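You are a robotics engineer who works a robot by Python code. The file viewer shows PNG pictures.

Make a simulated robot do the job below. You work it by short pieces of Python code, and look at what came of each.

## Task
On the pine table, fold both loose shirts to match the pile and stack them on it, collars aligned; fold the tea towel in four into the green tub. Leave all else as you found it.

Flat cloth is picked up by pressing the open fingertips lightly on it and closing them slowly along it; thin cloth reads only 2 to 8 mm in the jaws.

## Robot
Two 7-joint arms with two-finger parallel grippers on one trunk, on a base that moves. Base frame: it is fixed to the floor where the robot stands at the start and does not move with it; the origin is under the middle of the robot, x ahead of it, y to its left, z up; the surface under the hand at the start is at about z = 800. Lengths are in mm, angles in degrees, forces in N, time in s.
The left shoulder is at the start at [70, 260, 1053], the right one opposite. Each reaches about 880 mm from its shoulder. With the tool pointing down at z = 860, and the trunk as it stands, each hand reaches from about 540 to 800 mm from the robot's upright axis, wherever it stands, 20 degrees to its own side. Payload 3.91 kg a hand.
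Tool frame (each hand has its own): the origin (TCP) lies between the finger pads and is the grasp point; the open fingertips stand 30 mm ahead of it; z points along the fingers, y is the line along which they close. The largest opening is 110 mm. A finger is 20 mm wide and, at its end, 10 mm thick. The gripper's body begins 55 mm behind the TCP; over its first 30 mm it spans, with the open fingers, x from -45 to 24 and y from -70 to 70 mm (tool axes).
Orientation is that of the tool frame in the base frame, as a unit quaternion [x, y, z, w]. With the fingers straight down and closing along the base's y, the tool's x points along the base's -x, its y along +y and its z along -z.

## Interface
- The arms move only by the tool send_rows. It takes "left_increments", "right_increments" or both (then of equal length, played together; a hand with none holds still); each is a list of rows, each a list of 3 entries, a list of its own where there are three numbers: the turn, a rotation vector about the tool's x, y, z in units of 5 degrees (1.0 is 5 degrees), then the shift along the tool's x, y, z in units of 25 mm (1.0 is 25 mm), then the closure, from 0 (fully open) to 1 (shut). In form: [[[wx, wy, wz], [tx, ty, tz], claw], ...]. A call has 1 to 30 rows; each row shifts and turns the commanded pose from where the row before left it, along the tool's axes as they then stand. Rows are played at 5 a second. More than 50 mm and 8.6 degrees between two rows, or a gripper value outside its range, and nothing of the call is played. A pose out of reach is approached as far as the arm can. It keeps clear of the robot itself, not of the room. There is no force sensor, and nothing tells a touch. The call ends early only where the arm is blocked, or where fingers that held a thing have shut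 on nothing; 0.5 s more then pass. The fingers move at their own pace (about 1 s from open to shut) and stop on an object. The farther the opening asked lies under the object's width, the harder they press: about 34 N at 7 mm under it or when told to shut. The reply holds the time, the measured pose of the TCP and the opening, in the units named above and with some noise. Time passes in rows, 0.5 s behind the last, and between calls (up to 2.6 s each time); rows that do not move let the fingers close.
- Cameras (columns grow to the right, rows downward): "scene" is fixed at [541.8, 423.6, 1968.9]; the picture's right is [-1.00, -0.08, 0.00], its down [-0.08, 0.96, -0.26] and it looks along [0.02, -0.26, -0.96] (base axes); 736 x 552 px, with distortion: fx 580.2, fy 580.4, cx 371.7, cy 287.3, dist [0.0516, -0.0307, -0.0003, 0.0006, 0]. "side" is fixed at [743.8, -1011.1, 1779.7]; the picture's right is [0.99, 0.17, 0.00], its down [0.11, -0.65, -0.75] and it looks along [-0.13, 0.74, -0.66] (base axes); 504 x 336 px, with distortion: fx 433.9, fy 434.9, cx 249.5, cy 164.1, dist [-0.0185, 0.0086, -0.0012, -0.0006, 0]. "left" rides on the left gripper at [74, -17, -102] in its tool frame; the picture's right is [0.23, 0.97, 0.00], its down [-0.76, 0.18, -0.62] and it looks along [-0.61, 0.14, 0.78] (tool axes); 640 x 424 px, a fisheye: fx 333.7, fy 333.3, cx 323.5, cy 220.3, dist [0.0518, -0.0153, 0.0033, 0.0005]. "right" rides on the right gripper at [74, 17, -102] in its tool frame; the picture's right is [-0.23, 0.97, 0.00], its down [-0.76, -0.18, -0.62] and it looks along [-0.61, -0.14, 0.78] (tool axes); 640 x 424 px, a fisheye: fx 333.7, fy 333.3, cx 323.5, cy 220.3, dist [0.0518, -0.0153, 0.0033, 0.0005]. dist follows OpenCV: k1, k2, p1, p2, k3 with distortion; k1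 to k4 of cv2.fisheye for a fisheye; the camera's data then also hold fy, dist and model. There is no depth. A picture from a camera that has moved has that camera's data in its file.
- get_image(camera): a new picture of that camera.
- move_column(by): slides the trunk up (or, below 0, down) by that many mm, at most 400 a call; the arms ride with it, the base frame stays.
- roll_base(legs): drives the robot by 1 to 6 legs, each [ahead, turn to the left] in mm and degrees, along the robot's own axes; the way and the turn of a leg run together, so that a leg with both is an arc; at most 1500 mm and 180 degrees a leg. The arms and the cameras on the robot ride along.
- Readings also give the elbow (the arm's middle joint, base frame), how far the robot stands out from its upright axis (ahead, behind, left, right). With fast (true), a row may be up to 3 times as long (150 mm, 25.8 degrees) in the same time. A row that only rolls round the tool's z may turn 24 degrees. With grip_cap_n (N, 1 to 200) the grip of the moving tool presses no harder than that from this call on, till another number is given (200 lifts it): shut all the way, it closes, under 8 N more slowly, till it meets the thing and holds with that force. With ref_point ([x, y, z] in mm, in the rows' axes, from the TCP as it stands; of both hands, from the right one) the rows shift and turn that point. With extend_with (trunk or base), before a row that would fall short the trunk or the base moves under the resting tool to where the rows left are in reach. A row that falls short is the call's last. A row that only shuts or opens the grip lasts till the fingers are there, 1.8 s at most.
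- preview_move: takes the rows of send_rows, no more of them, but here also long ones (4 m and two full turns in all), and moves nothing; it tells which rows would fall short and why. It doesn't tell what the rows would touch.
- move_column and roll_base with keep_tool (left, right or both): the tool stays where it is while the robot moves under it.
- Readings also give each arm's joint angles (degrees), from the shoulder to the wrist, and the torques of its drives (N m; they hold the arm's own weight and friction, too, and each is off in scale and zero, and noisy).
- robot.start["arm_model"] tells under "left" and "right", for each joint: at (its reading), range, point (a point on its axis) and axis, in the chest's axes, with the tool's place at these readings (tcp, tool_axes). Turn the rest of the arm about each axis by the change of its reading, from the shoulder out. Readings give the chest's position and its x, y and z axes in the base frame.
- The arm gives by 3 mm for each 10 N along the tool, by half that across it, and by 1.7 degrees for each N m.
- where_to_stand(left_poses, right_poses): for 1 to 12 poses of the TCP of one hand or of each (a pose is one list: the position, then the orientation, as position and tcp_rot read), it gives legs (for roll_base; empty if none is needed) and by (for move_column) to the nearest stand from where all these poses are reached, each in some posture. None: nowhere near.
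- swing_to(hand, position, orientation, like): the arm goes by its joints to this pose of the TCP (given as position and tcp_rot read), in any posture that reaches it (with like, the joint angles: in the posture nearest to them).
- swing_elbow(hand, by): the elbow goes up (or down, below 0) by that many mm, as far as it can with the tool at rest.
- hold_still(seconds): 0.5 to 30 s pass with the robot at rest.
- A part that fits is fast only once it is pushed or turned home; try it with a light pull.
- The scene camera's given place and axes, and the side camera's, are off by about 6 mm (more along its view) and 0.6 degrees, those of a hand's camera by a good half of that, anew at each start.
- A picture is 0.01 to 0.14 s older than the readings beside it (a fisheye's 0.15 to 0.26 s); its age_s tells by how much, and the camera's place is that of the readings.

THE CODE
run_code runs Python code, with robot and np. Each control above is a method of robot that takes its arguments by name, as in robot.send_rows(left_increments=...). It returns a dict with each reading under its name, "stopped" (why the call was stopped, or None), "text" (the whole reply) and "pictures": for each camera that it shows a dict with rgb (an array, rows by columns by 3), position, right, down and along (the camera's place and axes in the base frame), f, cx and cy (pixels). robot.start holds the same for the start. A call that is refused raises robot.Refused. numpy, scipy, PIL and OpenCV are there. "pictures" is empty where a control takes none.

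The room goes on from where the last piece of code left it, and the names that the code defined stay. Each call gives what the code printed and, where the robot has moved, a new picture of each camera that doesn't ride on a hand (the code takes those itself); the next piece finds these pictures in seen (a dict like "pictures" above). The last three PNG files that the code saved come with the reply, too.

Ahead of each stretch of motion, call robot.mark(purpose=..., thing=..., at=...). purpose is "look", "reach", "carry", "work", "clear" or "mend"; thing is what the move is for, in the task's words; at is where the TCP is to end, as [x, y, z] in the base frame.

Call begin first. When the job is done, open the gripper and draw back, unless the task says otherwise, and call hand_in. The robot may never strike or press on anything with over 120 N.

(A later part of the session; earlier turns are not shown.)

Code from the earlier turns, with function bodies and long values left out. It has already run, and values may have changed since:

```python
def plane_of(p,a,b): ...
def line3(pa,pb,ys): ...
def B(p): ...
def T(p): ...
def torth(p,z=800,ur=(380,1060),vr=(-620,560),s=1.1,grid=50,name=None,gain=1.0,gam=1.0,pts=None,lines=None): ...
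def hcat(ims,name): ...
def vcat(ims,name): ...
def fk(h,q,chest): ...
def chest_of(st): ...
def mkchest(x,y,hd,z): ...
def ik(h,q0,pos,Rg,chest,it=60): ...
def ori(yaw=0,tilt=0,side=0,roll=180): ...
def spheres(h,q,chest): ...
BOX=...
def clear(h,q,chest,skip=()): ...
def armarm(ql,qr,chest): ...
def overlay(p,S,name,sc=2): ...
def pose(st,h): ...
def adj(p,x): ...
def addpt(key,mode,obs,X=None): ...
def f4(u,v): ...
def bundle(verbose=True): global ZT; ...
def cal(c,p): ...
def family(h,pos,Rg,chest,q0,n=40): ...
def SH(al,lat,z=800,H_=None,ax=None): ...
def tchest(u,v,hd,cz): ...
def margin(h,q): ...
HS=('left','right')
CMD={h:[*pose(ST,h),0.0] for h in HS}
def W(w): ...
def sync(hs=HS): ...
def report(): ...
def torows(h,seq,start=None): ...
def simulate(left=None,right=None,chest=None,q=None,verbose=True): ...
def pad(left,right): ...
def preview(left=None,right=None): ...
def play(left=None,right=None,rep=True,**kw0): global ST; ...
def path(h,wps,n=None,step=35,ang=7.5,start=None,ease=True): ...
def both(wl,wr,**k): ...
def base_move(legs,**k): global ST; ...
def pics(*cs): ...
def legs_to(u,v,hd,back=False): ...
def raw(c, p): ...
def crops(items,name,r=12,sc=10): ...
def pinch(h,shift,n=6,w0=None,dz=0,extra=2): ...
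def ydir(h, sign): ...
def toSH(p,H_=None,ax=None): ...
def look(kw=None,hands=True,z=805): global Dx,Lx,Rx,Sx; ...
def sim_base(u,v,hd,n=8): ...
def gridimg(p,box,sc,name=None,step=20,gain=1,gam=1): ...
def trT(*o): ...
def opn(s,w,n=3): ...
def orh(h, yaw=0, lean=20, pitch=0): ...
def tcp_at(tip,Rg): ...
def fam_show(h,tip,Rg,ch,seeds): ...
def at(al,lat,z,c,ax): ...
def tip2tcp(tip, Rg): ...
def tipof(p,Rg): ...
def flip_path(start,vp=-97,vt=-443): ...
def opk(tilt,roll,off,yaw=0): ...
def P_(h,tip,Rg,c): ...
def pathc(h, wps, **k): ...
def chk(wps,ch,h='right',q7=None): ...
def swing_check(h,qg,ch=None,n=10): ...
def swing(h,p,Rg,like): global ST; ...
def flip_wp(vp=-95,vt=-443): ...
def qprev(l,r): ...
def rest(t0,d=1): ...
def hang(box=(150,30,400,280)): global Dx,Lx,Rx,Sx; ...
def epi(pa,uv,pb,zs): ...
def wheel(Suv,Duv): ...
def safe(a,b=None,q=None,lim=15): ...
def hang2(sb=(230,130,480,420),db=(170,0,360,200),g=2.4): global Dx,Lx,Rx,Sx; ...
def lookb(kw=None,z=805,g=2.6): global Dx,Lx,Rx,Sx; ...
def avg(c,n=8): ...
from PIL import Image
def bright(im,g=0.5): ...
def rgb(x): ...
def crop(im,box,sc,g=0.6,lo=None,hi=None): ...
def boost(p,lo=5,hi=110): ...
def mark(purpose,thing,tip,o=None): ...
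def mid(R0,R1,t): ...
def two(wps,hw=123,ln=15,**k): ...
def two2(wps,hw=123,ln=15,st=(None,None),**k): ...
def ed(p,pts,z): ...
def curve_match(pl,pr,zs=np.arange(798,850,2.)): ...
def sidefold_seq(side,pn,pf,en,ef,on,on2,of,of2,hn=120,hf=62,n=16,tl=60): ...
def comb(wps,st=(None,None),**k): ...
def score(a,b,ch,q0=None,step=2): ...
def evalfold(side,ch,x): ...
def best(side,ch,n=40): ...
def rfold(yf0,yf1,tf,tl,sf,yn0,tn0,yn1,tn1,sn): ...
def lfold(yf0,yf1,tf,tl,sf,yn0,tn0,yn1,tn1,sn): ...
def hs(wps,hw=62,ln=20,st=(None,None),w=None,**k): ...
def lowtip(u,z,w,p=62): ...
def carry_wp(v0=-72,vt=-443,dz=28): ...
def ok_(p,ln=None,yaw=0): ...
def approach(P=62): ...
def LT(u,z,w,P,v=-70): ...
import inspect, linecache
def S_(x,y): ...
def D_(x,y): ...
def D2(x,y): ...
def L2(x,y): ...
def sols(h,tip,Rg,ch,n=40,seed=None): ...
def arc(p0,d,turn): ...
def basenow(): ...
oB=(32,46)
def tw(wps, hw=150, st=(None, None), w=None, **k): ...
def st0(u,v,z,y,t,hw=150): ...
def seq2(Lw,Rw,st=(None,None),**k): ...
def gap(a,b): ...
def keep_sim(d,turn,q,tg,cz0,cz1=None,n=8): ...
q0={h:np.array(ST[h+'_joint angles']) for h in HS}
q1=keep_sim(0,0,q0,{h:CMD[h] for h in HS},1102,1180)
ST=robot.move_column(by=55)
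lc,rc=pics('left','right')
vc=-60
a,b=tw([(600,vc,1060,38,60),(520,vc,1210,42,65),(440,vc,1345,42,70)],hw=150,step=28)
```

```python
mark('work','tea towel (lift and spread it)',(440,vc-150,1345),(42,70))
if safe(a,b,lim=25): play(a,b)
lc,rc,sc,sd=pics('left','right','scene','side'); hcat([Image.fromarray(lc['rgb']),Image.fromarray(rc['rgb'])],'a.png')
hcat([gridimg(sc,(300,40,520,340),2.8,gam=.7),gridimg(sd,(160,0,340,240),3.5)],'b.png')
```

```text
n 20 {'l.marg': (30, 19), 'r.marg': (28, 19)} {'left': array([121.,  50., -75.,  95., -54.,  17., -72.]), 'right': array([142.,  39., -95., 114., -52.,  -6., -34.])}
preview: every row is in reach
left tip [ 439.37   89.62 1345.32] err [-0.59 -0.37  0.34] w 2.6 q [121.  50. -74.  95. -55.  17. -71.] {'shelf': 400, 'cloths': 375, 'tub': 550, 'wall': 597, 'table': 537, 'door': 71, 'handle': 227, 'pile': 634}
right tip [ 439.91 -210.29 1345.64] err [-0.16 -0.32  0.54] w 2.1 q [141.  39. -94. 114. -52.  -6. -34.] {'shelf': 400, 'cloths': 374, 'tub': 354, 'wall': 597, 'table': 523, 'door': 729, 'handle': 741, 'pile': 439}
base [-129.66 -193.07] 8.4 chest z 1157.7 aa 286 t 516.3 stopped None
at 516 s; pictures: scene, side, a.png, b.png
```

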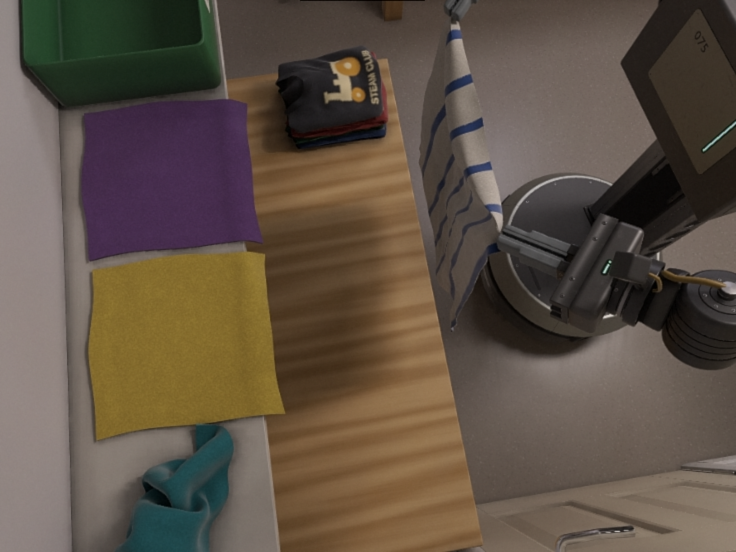

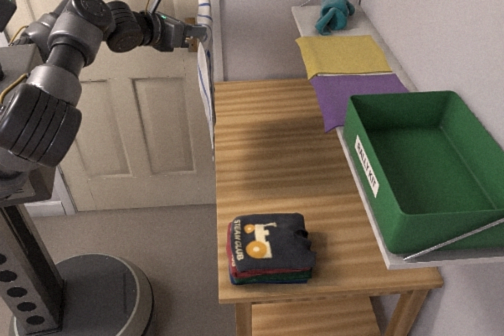

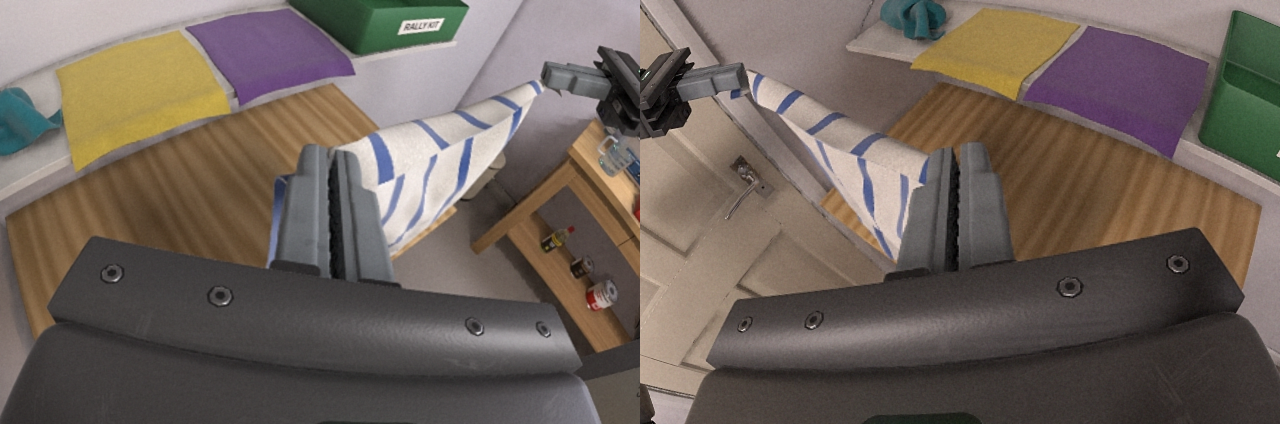

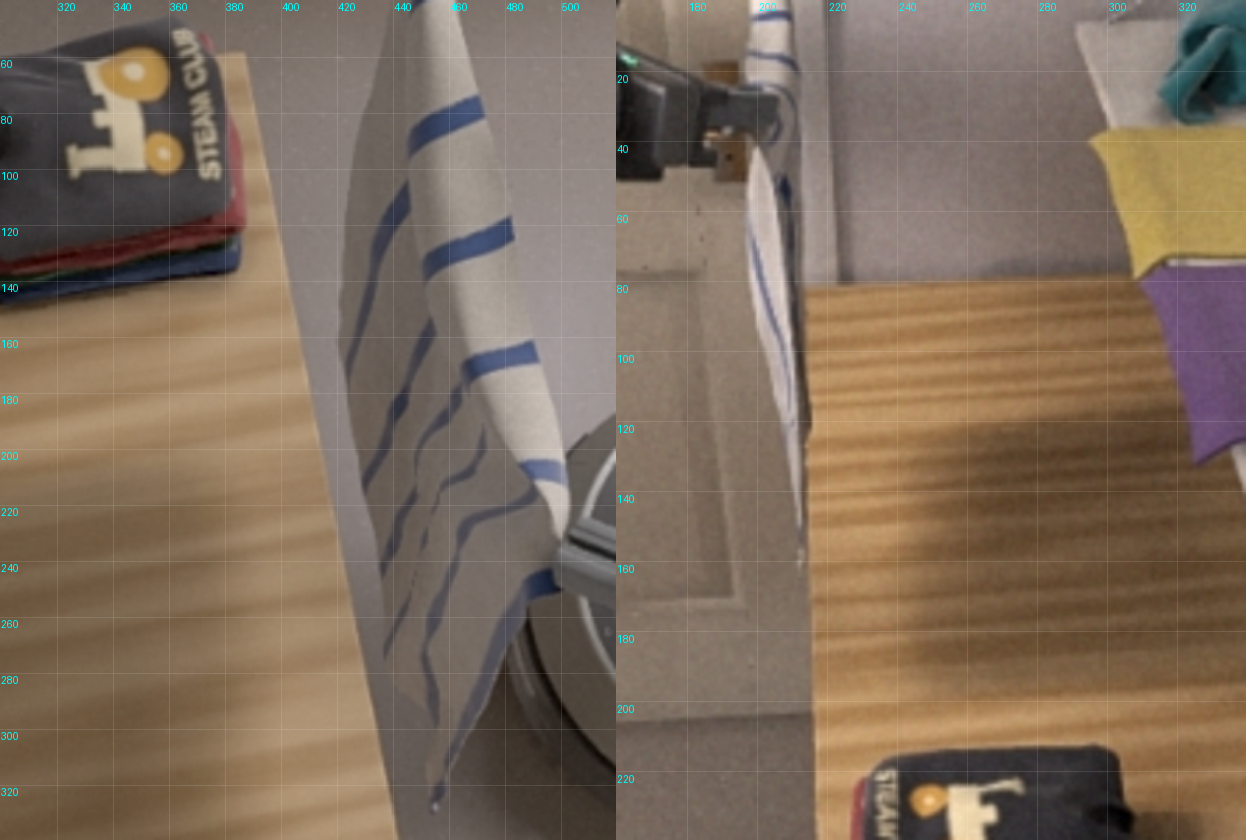

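```python
sc,sd=pics('scene','side')
hcat([gridimg(sc,(380,120,520,340),3.8,gam=.7),gridimg(sd,(170,20,260,200),4.6)],'b.png')
for z in (840,870,900,930,960): print(z,ed(sd,[(212,160.5)],z),ed(sc,[(454,330),(420.5,158)],z))
```

```text
840 [[433.   -67.91]] [[ 423.42  102.84]
 [ 420.11 -273.92]]
870 [[ 434.4  -102.76]] [[ 428.85  107.6 ]
 [ 425.63 -259.15]]
900 [[ 435.81 -137.61]] [[ 434.28  112.37]
 [ 431.15 -244.38]]
930 [[ 437.21 -172.45]] [[ 439.71  117.13]
 [ 436.67 -229.61]]
960 [[ 438.62 -207.3 ]] [[ 445.14  121.89]
 [ 442.18 -214.84]]
at 519 s; pictures: b.png
```

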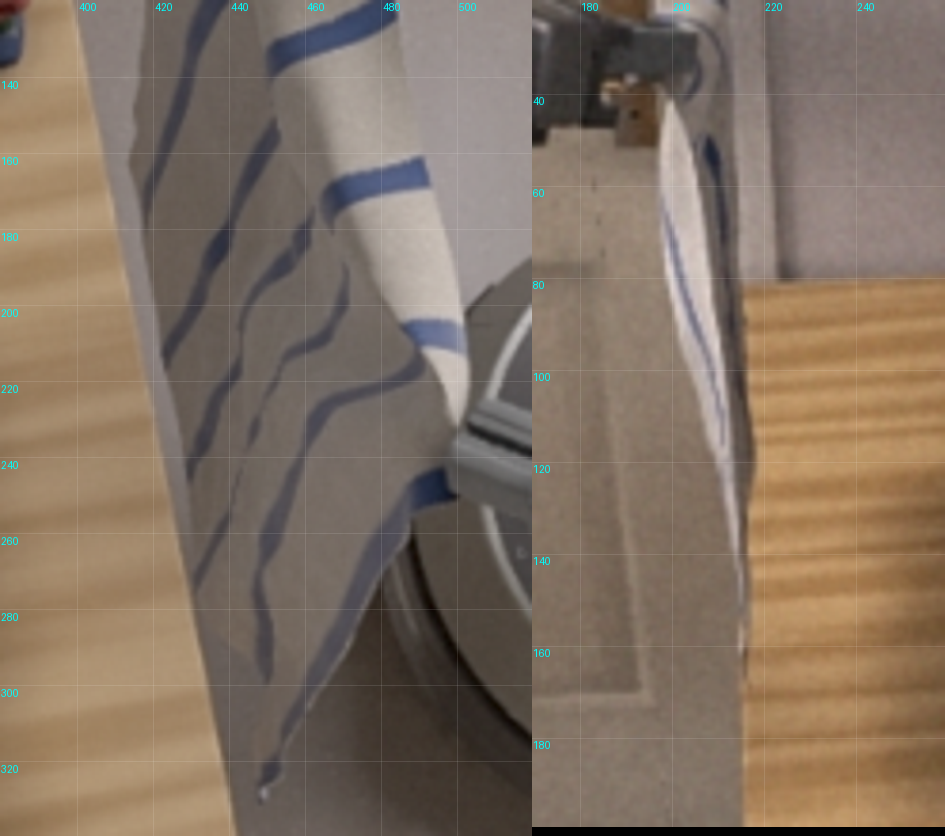

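```python
sc=avg('scene',4); sd=avg('side',4)
hcat([gridimg(sc,(395,130,455,200),9,step=10,gam=.7),gridimg(sd,(195,110,235,180),9,step=10),gridimg(sc,(425,280,475,340),9,step=10,gam=.7)],'b.png')
print(trT((sc,(413.5,162)),(sd,(215.5,162))))
```

```text
(array([ 452.2, -210.8,  955.8]), [3.9, 3.9])
at 519 s; pictures: b.png
```

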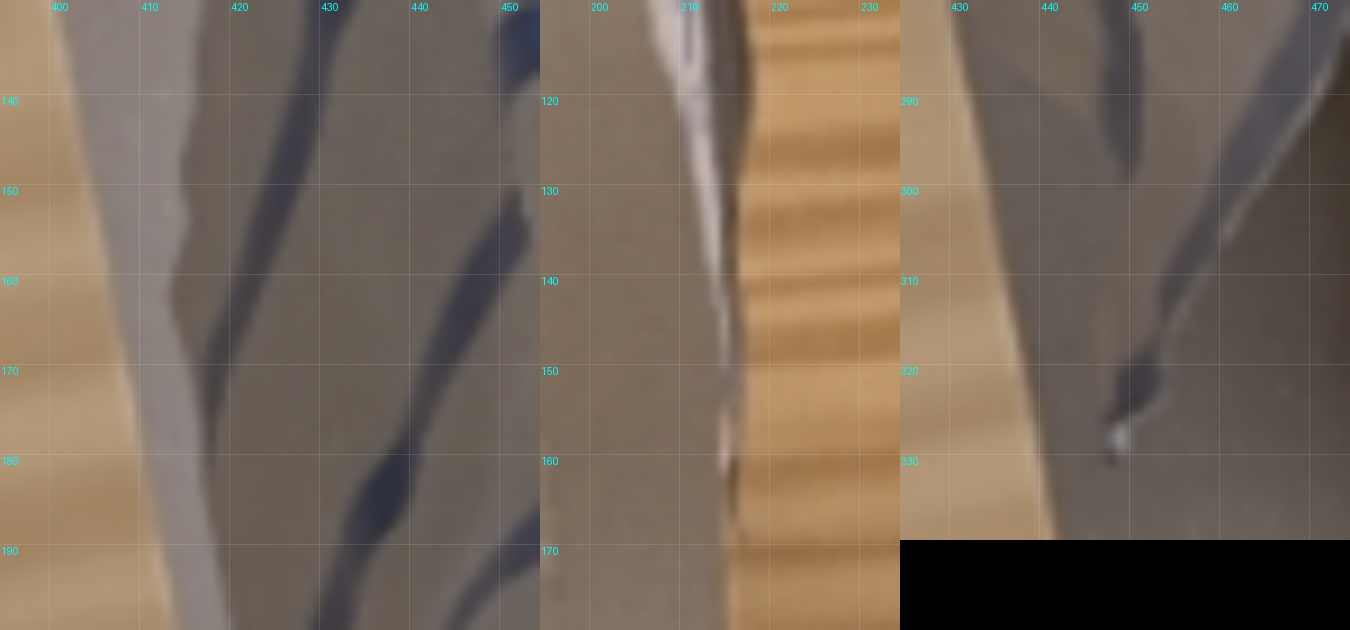

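```python
def spine(uc,v,z,yaw,lnL,lnR,pitch=0,hw=72,w=1.0):
    # two hands on a line; yaw 0: side by side (left hand to the left), yaw 90: left hand near, right hand far
    d=np.array([-np.sin(np.radians(yaw)),np.cos(np.radians(yaw)),0]); C=np.array([uc,v,z])
    RL=orh('left',yaw,lnL,pitch); RR_=orh('right',yaw,lnR,pitch)
    return (C+hw*d,RL,w),(C-hw*d,RR_,w)
def best2(L_,R_,ch,seedL,seedR,n=6):
    sl=sols('left',L_[0],L_[1],ch,n,seedL); sr=sols('right',R_[0],R_[1],ch,n,seedR)
    if not sl or not sr: return ('none',len(sl),len(sr))
    o=[(min(m1*2.5,m2*2.5,armarm(q1,q2,ch)),round(m1),round(m2),armarm(q1,q2,ch),np.round(q1),np.round(q2),{k:min(c1[k],c2[k]) for k in c1 if min(c1[k],c2[k])<40}) for m1,q1,c1 in sl for m2,q2,c2 in sr]
    return max(o,key=lambda x:x[0])[1:]
for bu in (-130,-60):
  for v in (-60,-110):
    for lnL,lnR in [(15,-10),(25,-20),(30,-30)]:
        ch=tchest(bu,-193+(bu+130)*.147,8.4,1130)
        print(bu,v,lnL,lnR,best2(*spine(570,v,800,90,lnL,lnR),ch,[100,30,-110,80,-60,0,100],[100,0,-110,60,-60,0,-30]))
```

```text
-130 -60 15 -10 ('none', 6, 0)
-130 -60 25 -20 ('none', 6, 0)
-130 -60 30 -30 ('none', 6, 0)
-130 -110 15 -10 ('none', 6, 0)
-130 -110 25 -20 ('none', 6, 0)
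-130 -110 30 -30 ('none', 6, 0)
-60 -60 15 -10 ('none', 6, 0)
-60 -60 25 -20 (5, 5, 38, array([ 88.,   9., -97.,  96., -77., -27., 167.]), array([ 79., -18., -48.,  12., -59., -54., -78.]), {})
-60 -60 30 -30 (3, 9, -3, array([ 85.,  10., -95.,  99., -79., -35., 169.]), array([ 86., -14., -98.,  38., -67., -23., -32.]), {})
-60 -110 15 -10 ('none', 6, 0)
-60 -110 25 -20 (3, 13, 5, array([ 87.,   2., -95.,  90., -80., -28., 169.]), array([  90.,  -10., -106.,   37.,  -69.,   -5.,  -32.]), {})
-60 -110 30 -30 ('none', 0, 6)
at 519 s; pictures: none, as the robot has not moved
```

```python
for bp in [(0,-350,30),(0,-350,45),(40,-400,35),(40,-400,50),(80,-450,40),(80,-450,55),(80,-380,40)]:
    for lnL,lnR in [(15,-10),(20,-18)]:
        ch=tchest(*bp,1130)
        print(bp,lnL,lnR,best2(*spine(580,-60,800,90,lnL,lnR),ch,[100,30,-110,80,-60,0,100],[100,10,-110,60,-60,0,-30]))
print(ST['stands out'])
```

```text
(0, -350, 30) 15 -10 ('none', 6, 0)
(0, -350, 30) 20 -18 (25, 7, 23, array([ 100.,    2., -118.,   88.,  -51.,   -5.,  147.]), array([  88.,  -16., -108.,   16.,  -75.,   -0.,  -26.]), {})
(0, -350, 45) 15 -10 (3, 18, 25, array([ 88., -20., -97.,  51., -70.,  -4., 115.]), array([  99.,   15., -124.,   63.,  -66.,   11.,    4.]), {})
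(0, -350, 45) 20 -18 (7, 15, 22, array([  90.,  -16., -102.,   62.,  -63.,   -6.,  123.]), array([  98.,   16., -120.,   69.,  -69.,   -1.,    9.]), {})
(40, -400, 35) 15 -10 (26, 6, -1, array([  99.,    3., -115.,   85.,  -56.,   -0.,  138.]), array([  92.,  -17., -140.,   25.,  -64.,   36.,   -3.]), {})
(40, -400, 35) 20 -18 (29, 10, 17, array([  99.,    6., -115.,   90.,  -53.,   -7.,  140.]), array([  91.,  -13., -116.,   31.,  -74.,    5.,   -8.]), {})
(40, -400, 50) 15 -10 (7, 9, 36, array([ 85., -16., -89.,  54., -74., -10., 108.]), array([  95.,   18., -111.,   63.,  -75.,    3.,    6.]), {})
(40, -400, 50) 20 -18 (11, 9, 26, array([  89.,  -12., -100.,   66.,  -63.,   -6.,  118.]), array([  96.,   17., -115.,   70.,  -75.,   -4.,   14.]), {})
(80, -450, 40) 15 -10 (27, 5, 0, array([  98.,    6., -113.,   86.,  -57.,   -1.,  131.]), array([  91.,  -18., -136.,   21.,  -69.,   33.,   -3.]), {})
(80, -450, 40) 20 -18 (30, 7, 20, array([ 100.,    8., -117.,   92.,  -49.,   -5.,  134.]), array([  90.,  -14., -114.,   29.,  -77.,    3.,   -5.]), {})
(80, -450, 55) 15 -10 (9, 16, 27, array([ 88., -14., -96.,  58., -70.,  -3., 107.]), array([  99.,   15., -123.,   68.,  -68.,   10.,   18.]), {})
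(80, -450, 55) 20 -18 (10, 10, 24, array([ 101.,  -13., -122.,   73.,  -43.,    8.,  128.]), array([  98.,   15., -118.,   71.,  -74.,   -1.,   22.]), {})
(80, -380, 40) 15 -10 (20, 14, 32, array([ 104.,   -3., -122.,   92.,  -48.,    1.,  146.]), array([  97.,    3., -119.,   63.,  -70.,   10.,   11.]), {})
(80, -380, 40) 20 -18 (25, 7, 25, array([  99.,    2., -114.,   96.,  -53.,   -9.,  143.]), array([  95.,    3., -111.,   66.,  -77.,   -5.,   14.]), {})
[620.0, 280.0, 610.0, 540.0]
at 519 s; pictures: none, as the robot has not moved
```

```python
hcat([gridimg(sc,(10,0,240,120),3.2,step=20,gam=.55),gridimg(sd,(335,80,504,275),4.2,step=20,gam=.6)],'b.png')
lc=avg('left',4); rc=avg('right',4)
hcat([gridimg(lc,(270,0,490,80),4,step=20,gam=.6),gridimg(rc,(540,0,640,200),4,step=20,gam=.6)],'a.png')
```

```text
at 519 s; pictures: b.png, a.png
```

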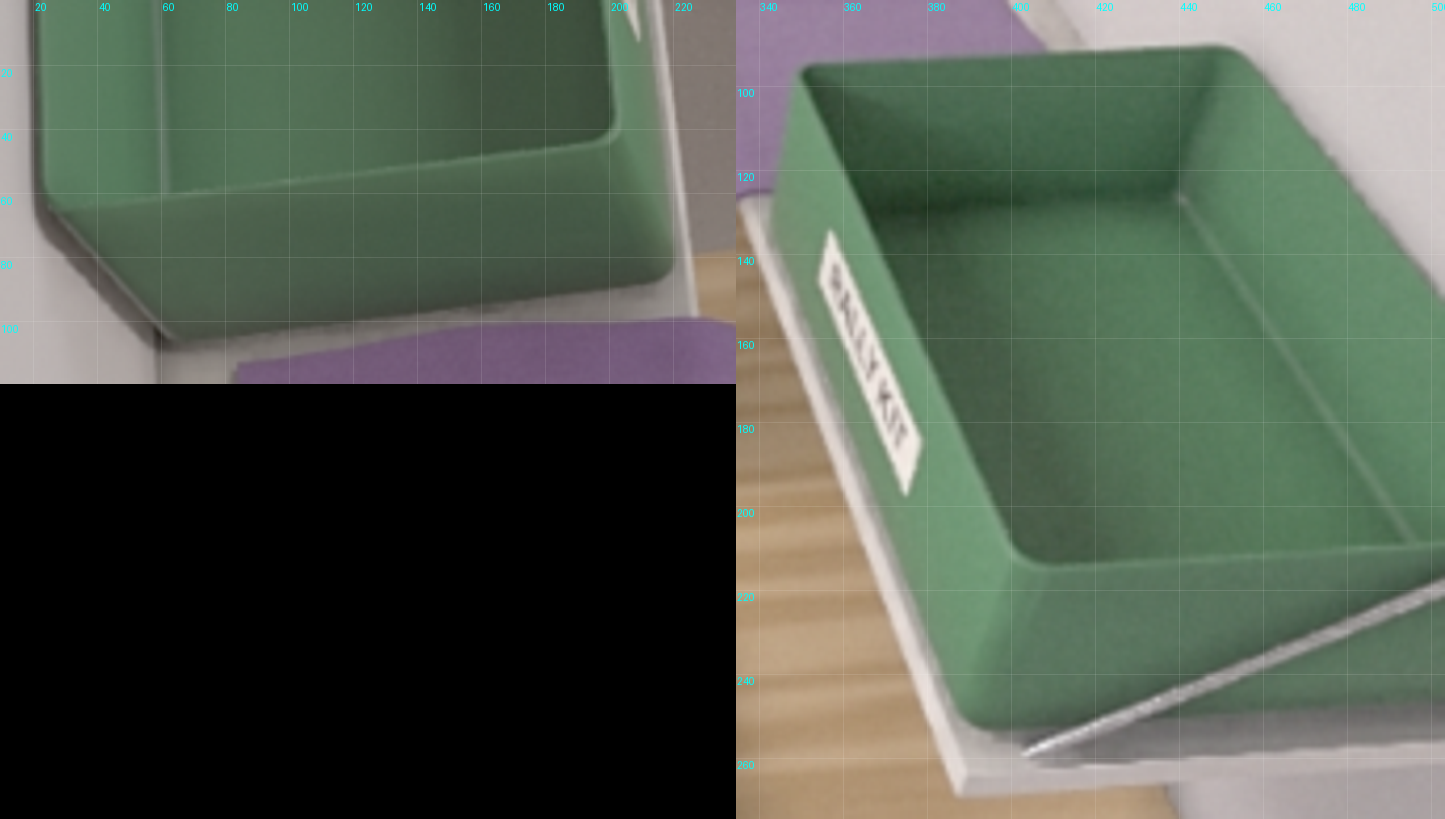

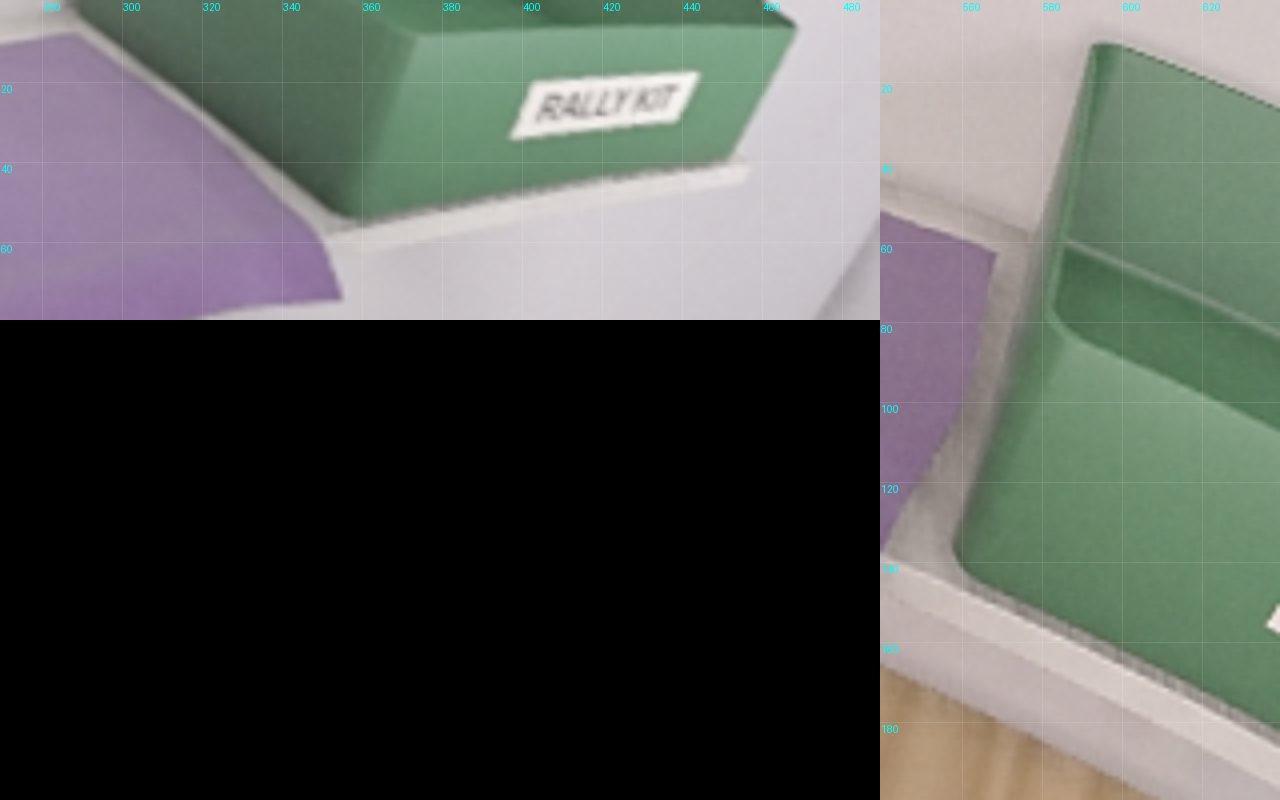

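```python
print('rim NL',trT((sc,(200.5,42)),(sd,(350.5,95.5)),(lc,(373.5,7.5)),(rc,(583,81))))
print('rim FL',trT((sc,(25,63)),(sd,(453,90.7)),(rc,(594,10.5))))
print('rim NR',trT((sd,(402,212.5)),(lc,(468,6))))
print('foot NL',trT((sc,(218,86)),(lc,(357,54)),(rc,(559,141))))
print('foot NR',trT((sd,(390,251.5)),(lc,(452,39))))
for z in (1132,1140): print('floor',z,ed(sd,[(440,126),(495,208),(370,130)],z),ed(sc,[(61,58),(58.5,2)],z))
print('rim',ed(sd,[(355,94.7),(449,90),(407,214),(500,209),(400,208),(351,101)],1235),ed(sc,[(30,65),(195,44),(201.5,36),(199,2),(22,55),(22,2)],1235))
for bp in [(100,-500,0),(100,-420,-8),(100,-380,-15)]:
  for cz in (1300,1420):
    ch=tchest(*bp,cz)
    for u,z,p in [(960,1330,40),(930,1310,30),(880,1230,25),(830,1180,15),(825,1165,5)]:
        print(bp,cz,(u,z,p),best2(*spine(u,-500,z,0,18,-8,p),ch,[100,10,-110,60,-50,0,70],[100,10,-110,60,-50,0,50],n=4))
```

```text
rim NL (array([ 775.1, -316.1, 1229.8]), [1.6, 0.6, 3.1, 2.0])
rim FL (array([1024.1, -314.3, 1228. ]), [3.1, 0.6, 2.6])
rim NR (array([ 775.1, -678.5, 1228.6]), [3.8, 3.8])
foot NL (array([ 776.1, -316. , 1122.8]), [2.1, 2.7, 1.9])
foot NR (array([ 774.3, -681.7, 1123.3]), [1.9, 1.9])
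floor 1132 [[1015.85 -323.46]
 [1014.49 -601.79]
 [ 836.66 -324.92]] [[1020.96 -396.42]
 [1020.7  -504.58]]
floor 1140 [[1009.17 -333.79]
 [1007.83 -608.67]
 [ 832.2  -335.24]] [[1017.21 -389.94]
 [1016.95 -497.07]]
rim [[ 783.22 -322.78]
 [1008.32 -321.3 ]
 [ 774.72 -690.72]
 [ 935.98 -693.29]
 [ 767.6  -676.46]
 [ 767.38 -347.77]] [[1015.85 -307.87]
 [ 783.08 -308.26]
 [ 772.54 -320.17]
 [ 770.5  -378.25]
 [1026.48 -325.92]
 [1024.39 -415.5 ]]
(100, -500, 0) 1300 (960, 1330, 40) ('none', 0, 0)
(100, -500, 0) 1300 (930, 1310, 30) ('none', 0, 0)
(100, -500, 0) 1300 (880, 1230, 25) ('none', 4, 0)
(100, -500, 0) 1300 (830, 1180, 15) ('none', 4, 0)
(100, -500, 0) 1300 (825, 1165, 5) ('none', 4, 0)
(100, -500, 0) 1420 (960, 1330, 40) (15, 8, 64, array([ 104.,   -7., -121.,   17.,  -44.,   30.,   41.]), array([ 94., -14., -29.,  10., -21., -66., -44.]), {})
(100, -500, 0) 1420 (930, 1310, 30) ('none', 4, 0)
(100, -500, 0) 1420 (880, 1230, 25) (27, 2, 42, array([ 102.,    4., -108.,   45.,  -55.,   16.,   45.]), array([ 101.,  -19., -145.,   19.,  -62.,   35.,   53.]), {'tub': 9})
(100, -500, 0) 1420 (830, 1180, 15) (29, 7, 42, array([ 102.,    6., -118.,   55.,  -50.,   24.,   57.]), array([ 103.,  -16., -139.,   33.,  -65.,   33.,   57.]), {'tub': -13})
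(100, -500, 0) 1420 (825, 1165, 5) ('none', 4, 0)
(100, -420, -8) 1300 (960, 1330, 40) ('none', 4, 0)
(100, -420, -8) 1300 (930, 1310, 30) ('none', 0, 0)
(100, -420, -8) 1300 (880, 1230, 25) ('none', 3, 0)
(100, -420, -8) 1300 (830, 1180, 15) ('none', 4, 0)
(100, -420, -8) 1300 (825, 1165, 5) ('none', 4, 0)
(100, -420, -8) 1420 (960, 1330, 40) ('none', 4, 0)
(100, -420, -8) 1420 (930, 1310, 30) ('none', 4, 0)
(100, -420, -8) 1420 (880, 1230, 25) ('none', 4, 0)
(100, -420, -8) 1420 (830, 1180, 15) ('none', 4, 0)
(100, -420, -8) 1420 (825, 1165, 5) ('none', 4, 0)
(100, -380, -15) 1300 (960, 1330, 40) ('none', 4, 0)
(100, -380, -15) 1300 (930, 1310, 30) ('none', 4, 0)
(100, -380, -15) 1300 (880, 1230, 25) ('none', 4, 0)
(100, -380, -15) 1300 (830, 1180, 15) ('none', 4, 0)
(100, -380, -15) 1300 (825, 1165, 5) ('none', 4, 0)
(100, -380, -15) 1420 (960, 1330, 40) ('none', 4, 0)
(100, -380, -15) 1420 (930, 1310, 30) ('none', 4, 0)
(100, -380, -15) 1420 (880, 1230, 25) ('none', 4, 0)
(100, -380, -15) 1420 (830, 1180, 15) ('none', 4, 0)
(100, -380, -15) 1420 (825, 1165, 5) ('none', 4, 0)
at 519 s; pictures: none, as the robot has not moved
```

```python
BOX.pop('tub',None)
BOX['tubN']=([767,-695,1122],[775,-310,1232]); BOX['tubF']=([1018,-695,1122],[1028,-310,1232]); BOX['tubL']=([767,-320,1122],[1028,-310,1232]); BOX['tubR']=([767,-695,1122],[1028,-686,1232])
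for bp in [(100,-500,0),(100,-440,-4),(100,-400,-8)]:
  for lnL,lnR in [(10,10),(5,15)]:
    ch=tchest(*bp,1425)
    for u,z,p in [(960,1325,42),(900,1240,32),(850,1185,20)]:
        print(bp,(lnL,lnR),(u,z,p),best2(*spine(u,-502,z,0,lnL,lnR,p),ch,[100,10,-110,60,-50,0,70],[100,10,-110,60,-50,0,-70],n=4))
print()
for bp in [(90,-400,30),(90,-400,40),(90,-450,38)]:
  for yaw in (90,72):
    for lnL,lnR in [(12,-10),(10,0)]:
        print(bp,yaw,lnL,lnR,best2(*spine(585,-70,800,yaw,lnL,lnR),tchest(*bp,1130),[100,0,-120,90,-50,0,130],[100,10,-115,60,-65,0,0]))
```

```text
(100, -500, 0) (10, 10) (960, 1325, 42) (14, 14, 66, array([ 105.,   -9., -126.,   23.,  -45.,   22.,   48.]), array([ 104.,   -9., -121.,   19.,  -48.,   20.,   42.]), {})
(100, -500, 0) (10, 10) (900, 1240, 32) (24, 24, 68, array([ 100.,    1., -104.,   42.,  -58.,    3.,   43.]), array([  99.,    1., -100.,   41.,  -60.,    0.,   40.]), {})
(100, -500, 0) (10, 10) (850, 1185, 20) (23, 15, 68, array([ 102.,    0., -117.,   48.,  -55.,   17.,   55.]), array([ 95.,   1., -94.,  40., -69.,   1.,  38.]), {'tubN': 0})
(100, -500, 0) (5, 15) (960, 1325, 42) (8, 11, 69, array([ 104.,  -15., -137.,   15.,  -45.,   29.,   53.]), array([ 102.,   -8., -104.,   13.,  -52.,   15.,   26.]), {})
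(100, -500, 0) (5, 15) (900, 1240, 32) (18, 21, 71, array([ 107.,   -5., -127.,   45.,  -48.,   15.,   60.]), array([ 94.,   5., -84.,  41., -63.,  -7.,  30.]), {})
(100, -500, 0) (5, 15) (850, 1185, 20) (19, 18, 70, array([ 102.,   -4., -120.,   44.,  -59.,   18.,   55.]), array([ 94.,   5., -94.,  45., -66.,   4.,  39.]), {'tubN': -1, 'tubR': 34})
(100, -440, -4) (10, 10) (960, 1325, 42) (12, 12, 60, array([ 104.,  -11., -123.,   18.,  -49.,   19.,   46.]), array([ 103.,  -11., -130.,   14.,  -42.,   31.,   44.]), {})
(100, -440, -4) (10, 10) (900, 1240, 32) (22, 19, 68, array([  99.,   -1., -100.,   41.,  -61.,   -2.,   45.]), array([ 94.,   0., -80.,  31., -65., -11.,  19.]), {})
(100, -440, -4) (10, 10) (850, 1185, 20) (21, 16, 68, array([ 103.,   -2., -123.,   50.,  -52.,   19.,   64.]), array([ 95.,   0., -96.,  35., -68.,   6.,  31.]), {'tubN': 0})
(100, -440, -4) (5, 15) (960, 1325, 42) (6, 12, 60, array([ 104.,  -16., -141.,   16.,  -45.,   29.,   59.]), array([ 102.,   -8., -122.,   14.,  -42.,   30.,   38.]), {})
(100, -440, -4) (5, 15) (900, 1240, 32) (17, 21, 71, array([ 102.,   -6., -114.,   38.,  -59.,    6.,   52.]), array([ 94.,   3., -82.,  34., -63.,  -4.,  20.]), {})
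(100, -440, -4) (5, 15) (850, 1185, 20) (17, 16, 70, array([  99.,   -6., -112.,   38.,  -66.,   11.,   52.]), array([ 93.,   3., -90.,  37., -68.,   5.,  28.]), {'tubN': -1, 'tubR': 34})
(100, -400, -8) (10, 10) (960, 1325, 42) ('none', 4, 0)
(100, -400, -8) (10, 10) (900, 1240, 32) (23, 18, 68, array([ 103.,    0., -111.,   46.,  -57.,    3.,   56.]), array([  98.,   -5., -104.,   24.,  -57.,   13.,   27.]), {})
(100, -400, -8) (10, 10) (850, 1185, 20) (23, 13, 68, array([ 102.,   -0., -118.,   50.,  -57.,   14.,   64.]), array([  95.,   -9., -103.,   15.,  -68.,   18.,   21.]), {'tubN': 0})
(100, -400, -8) (5, 15) (960, 1325, 42) (8, 12, 72, array([ 106.,  -14., -139.,   21.,  -47.,   24.,   62.]), array([ 88., -11.,   7.,  16., -17., -61., -78.]), {})
(100, -400, -8) (5, 15) (900, 1240, 32) (19, 19, 71, array([ 103.,   -4., -113.,   39.,  -61.,    4.,   55.]), array([ 96.,  -4., -95.,  21., -59.,  12.,  18.]), {})
(100, -400, -8) (5, 15) (850, 1185, 20) (18, 17, 70, array([ 103.,   -5., -125.,   46.,  -57.,   19.,   66.]), array([ 94.,  -5., -98.,  21., -67.,  17.,  20.]), {'tubN': -1, 'tubR': 34})

(90, -400, 30) 90 12 -10 (22, 2, 0, array([ 105.,   10., -122.,  101.,  -52.,   -2.,  150.]), array([  93.,  -21., -127.,   29.,  -71.,   23.,   -5.]), {})
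(90, -400, 30) 90 10 0 ('none', 6, 0)
(90, -400, 30) 72 12 -10 (11, 6, 11, array([ 111.,    8., -136.,  100.,  -36.,    6.,  132.]), array([  93.,  -17., -120.,   36.,  -76.,   17.,   13.]), {})
(90, -400, 30) 72 10 0 (25, 7, 20, array([ 104.,   12., -122.,   97.,  -51.,    4.,  127.]), array([  94.,  -16., -127.,   36.,  -69.,   33.,   15.]), {})
(90, -400, 40) 90 12 -10 (19, 10, 26, array([ 105.,   -4., -124.,   90.,  -47.,    6.,  145.]), array([  95.,    2., -113.,   58.,  -74.,    6.,    8.]), {})
(90, -400, 40) 90 10 0 (16, 16, 37, array([ 109.,   -7., -131.,   89.,  -41.,   11.,  148.]), array([  97.,    1., -121.,   53.,  -68.,   23.,    5.]), {'cloths': 37})
(90, -400, 40) 72 12 -10 (24, 9, 23, array([ 101.,    1., -118.,   86.,  -52.,    7.,  119.]), array([  96.,    3., -116.,   63.,  -75.,    8.,   29.]), {})
(90, -400, 40) 72 10 0 (23, 15, 42, array([ 101.,   -0., -119.,   84.,  -53.,    9.,  119.]), array([  97.,    6., -117.,   62.,  -69.,   18.,   26.]), {'cloths': 33})
(90, -450, 38) 90 12 -10 (9, 4, -3, array([ 111.,   -2., -138.,   91.,  -34.,   10.,  146.]), array([  92.,  -19., -133.,   24.,  -70.,   30.,   -2.]), {})
(90, -450, 38) 90 10 0 ('none', 6, 0)
(90, -450, 38) 72 12 -10 (5, 5, 9, array([ 111.,   -0., -142.,   88.,  -28.,   16.,  126.]), array([  91.,  -15., -119.,   27.,  -79.,   17.,   10.]), {})
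(90, -450, 38) 72 10 0 (8, 10, 18, array([ 110.,   -0., -139.,   86.,  -33.,   18.,  124.]), array([  93.,  -13., -128.,   30.,  -71.,   35.,   14.]), {})
at 519 s; pictures: none, as the robot has not moved
```

```python
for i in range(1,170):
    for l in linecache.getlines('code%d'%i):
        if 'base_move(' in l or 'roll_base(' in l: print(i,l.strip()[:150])
sc=avg('scene',3)
for z in (60,150,230): print(z,ed(sc,[(479,265),(662,258),(572,174),(565,338)],z))
u0=478; vc=-60
lay=tw([(u0-20,vc,1260,42,70),(u0+8,vc,1205,42,70),(u0+100,vc,1115,40,66),(u0+200,vc,1010,38,62)],step=22)
back=tw([(u0+190,vc,960,40,58),(u0+120,vc,895,46,52),(u0+50,vc,835,52,48)],st=(lay[0][-1],lay[1][-1]),step=22)
simulate(lay[0]+back[0],lay[1]+back[1]); print(len(lay[0]),len(back[0]))
```

```text
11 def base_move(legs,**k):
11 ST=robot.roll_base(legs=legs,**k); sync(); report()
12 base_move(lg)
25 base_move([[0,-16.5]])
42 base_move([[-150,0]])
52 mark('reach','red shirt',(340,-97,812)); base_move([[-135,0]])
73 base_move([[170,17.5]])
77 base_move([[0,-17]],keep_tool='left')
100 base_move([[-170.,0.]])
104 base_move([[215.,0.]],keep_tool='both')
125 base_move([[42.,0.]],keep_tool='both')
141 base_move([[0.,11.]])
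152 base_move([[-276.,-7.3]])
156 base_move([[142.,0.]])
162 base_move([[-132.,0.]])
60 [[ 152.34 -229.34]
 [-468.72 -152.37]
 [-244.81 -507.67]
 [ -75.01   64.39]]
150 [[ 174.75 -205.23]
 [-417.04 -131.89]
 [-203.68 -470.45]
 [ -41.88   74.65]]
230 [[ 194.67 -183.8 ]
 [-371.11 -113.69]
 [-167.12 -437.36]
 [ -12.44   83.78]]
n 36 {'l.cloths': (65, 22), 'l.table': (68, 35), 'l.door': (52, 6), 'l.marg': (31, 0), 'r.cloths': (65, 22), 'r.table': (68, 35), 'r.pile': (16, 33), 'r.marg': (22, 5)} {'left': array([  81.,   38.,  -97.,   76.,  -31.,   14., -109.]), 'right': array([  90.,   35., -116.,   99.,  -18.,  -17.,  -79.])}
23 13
at 519 s; pictures: none, as the robot has not moved
```

```python
vc=-52
lay=tw([(432,vc,1275,42,72),(448,vc,1212,42,72),(500,vc,1172,42,70),(590,vc,1098,40,66),(675,vc,1012,38,62)],step=22)
print(gap(*lay))
mark('work','tea towel (first fold)',(675,vc-150,1012),(38,62))
if safe(*lay,lim=25): play(*lay)
lc,rc,sc,sd=pics('left','right','scene','side'); hcat([Image.fromarray(lc['rgb']),Image.fromarray(rc['rgb'])],'a.png')
hcat([torth(sc,802,(420,800),(-330,220),1.5,50),gridimg(sd,(190,60,340,230),4)],'b.png')
```

```text
[300. 300. 300. 300. 300. 300. 300. 300. 300. 300. 300. 300. 300. 300.
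 300. 300. 300. 300. 300. 300. 300. 300. 300. 300.]
n 24 {'l.door': (35, 6), 'l.marg': (31, 0), 'r.marg': (15, 7)} {'left': array([  91.,   26.,  -90.,   49.,  -30.,   20., -101.]), 'right': array([  99.,   30., -107.,   81.,  -21.,  -14.,  -71.])}
preview: every row is in reach
left tip [ 674.12   97.32 1012.33] err [-0.92 -0.65  0.29] w 2.6 q [  91.   26.  -90.   50.  -30.   20. -101.] {'shelf': 97, 'cloths': 67, 'wall': 363, 'table': 225, 'door': 182, 'handle': 150, 'pile': 454, 'tubN': 431, 'tubF': 549, 'tubL': 431, 'tubR': 792}
right tip [ 674.21 -202.05 1012.55] err [-0.73 -0.05  0.59] w 2.1 q [ 100.   30. -108.   81.  -21.  -13.  -70.] {'shelf': 97, 'cloths': 68, 'wall': 363, 'table': 225, 'door': 711, 'handle': 671, 'pile': 122, 'tubN': 115, 'tubF': 356, 'tubL': 115, 'tubR': 358}
base [-129.66 -193.07] 8.4 chest z 1157.2 aa 264 t 524.5 stopped None
at 525 s; pictures: scene, side, a.png, b.png
```

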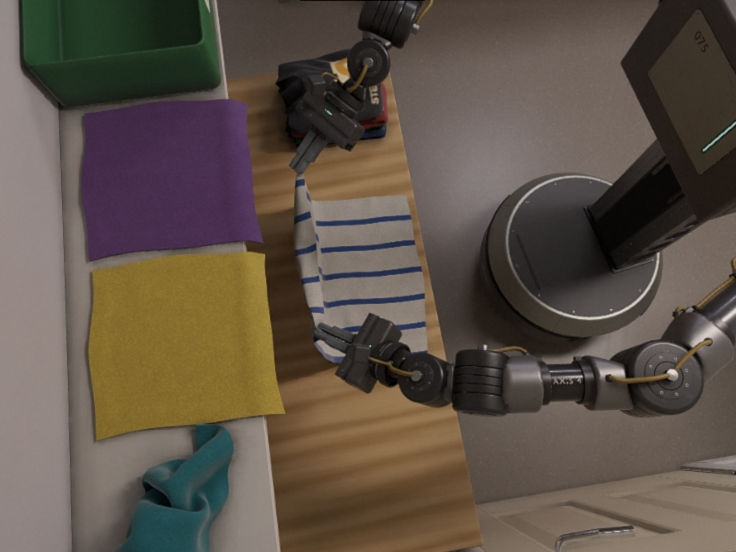

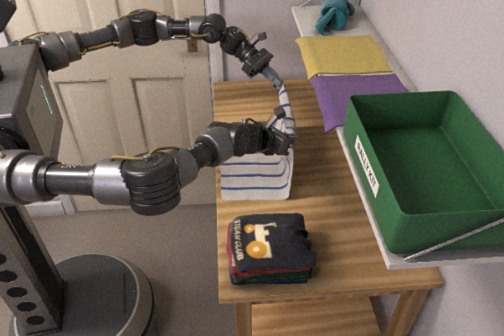

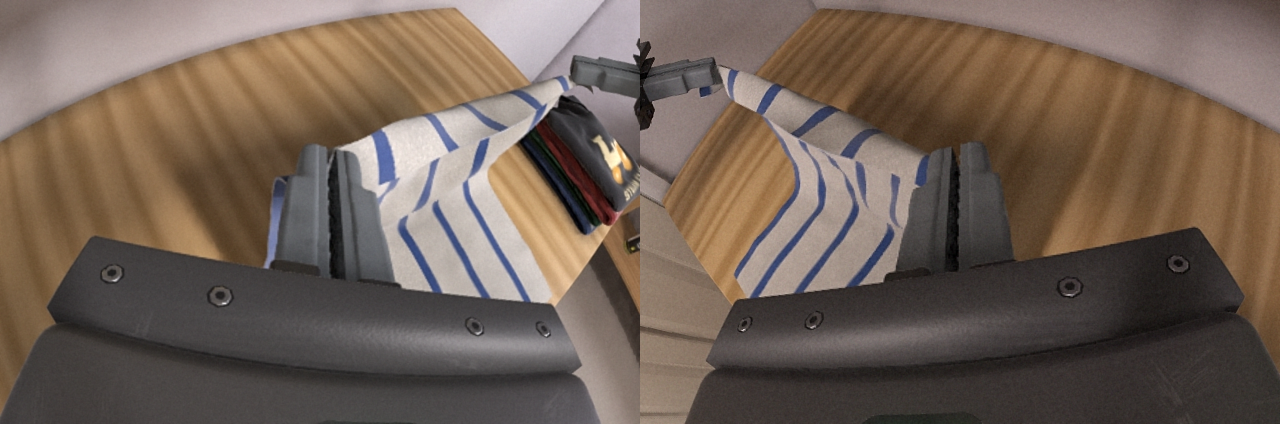

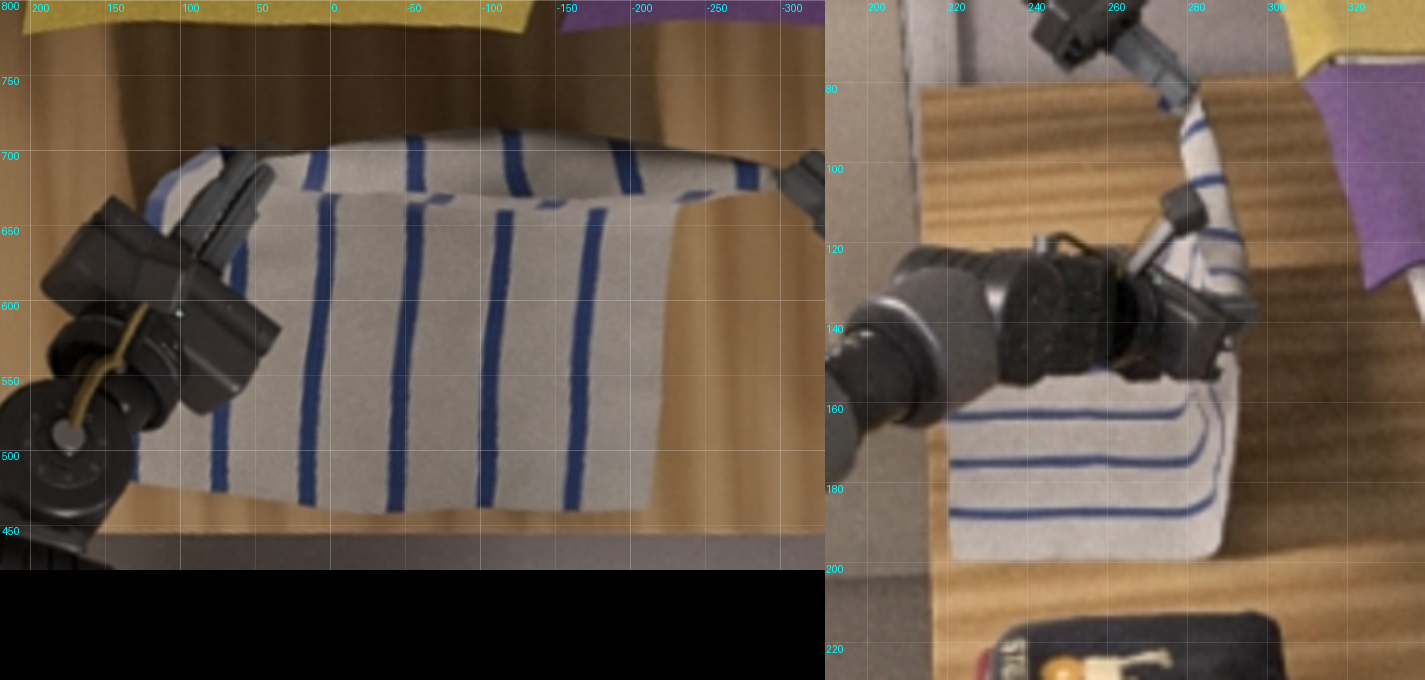

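```python
a,b=seq2([((682,103,965),(-42,58),None),((622,108,905),(-52,52),None),((535,114,838),(-62,48),None)],
         [((670,-197,965),(40,58),None),((604,-193,905),(47,52),None),((515,-188,838),(55,46),None)],step=20)
print(gap(a,b))
mark('work','tea towel (first fold)',(485,-187,804),(55,46))
if safe(a,b,lim=12): play(a,b)
lc,rc,sc,sd=pics('left','right','scene','side'); hcat([Image.fromarray(lc['rgb']),Image.fromarray(rc['rgb'])],'a.png')
hcat([torth(sc,802,(420,760),(-300,220),1.6,50),gridimg(sd,(190,80,320,220),4.4)],'b.png')
```

```text
[300. 300. 300. 300. 300. 300. 301. 302. 302. 302. 302. 302. 302. 303.
 303.]
n 15 {'l.marg': (28, 4), 'r.pile': (38, 11), 'r.marg': (31, 13)} {'left': array([  84.,   35., -102.,   62.,  -33.,   32., -119.]), 'right': array([  91.,   32., -116.,   99.,  -20.,  -16.,  -78.])}
preview: every row is in reach
left tip [534.52 113.58 837.7 ] err [-0.39 -0.35 -0.31] w 2.6 q [  84.   35. -104.   62.  -32.   32. -118.] {'shelf': 228, 'cloths': 199, 'wall': 455, 'table': 70, 'door': 134, 'handle': 90, 'pile': 468, 'tubN': 519, 'tubF': 667, 'tubL': 519, 'tubR': 865}
right tip [ 515.21 -187.77  837.72] err [ 0.1   0.17 -0.33] w 2.1 q [  90.   32. -115.   99.  -20.  -16.  -78.] {'shelf': 248, 'cloths': 219, 'wall': 486, 'table': 73, 'door': 712, 'handle': 652, 'pile': 41, 'tubN': 277, 'tubF': 510, 'tubL': 277, 'tubR': 369}
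base [-129.66 -193.07] 8.4 chest z 1159.7 aa 304 t 528.5 stopped None
at 529 s; pictures: scene, side, a.png, b.png
```

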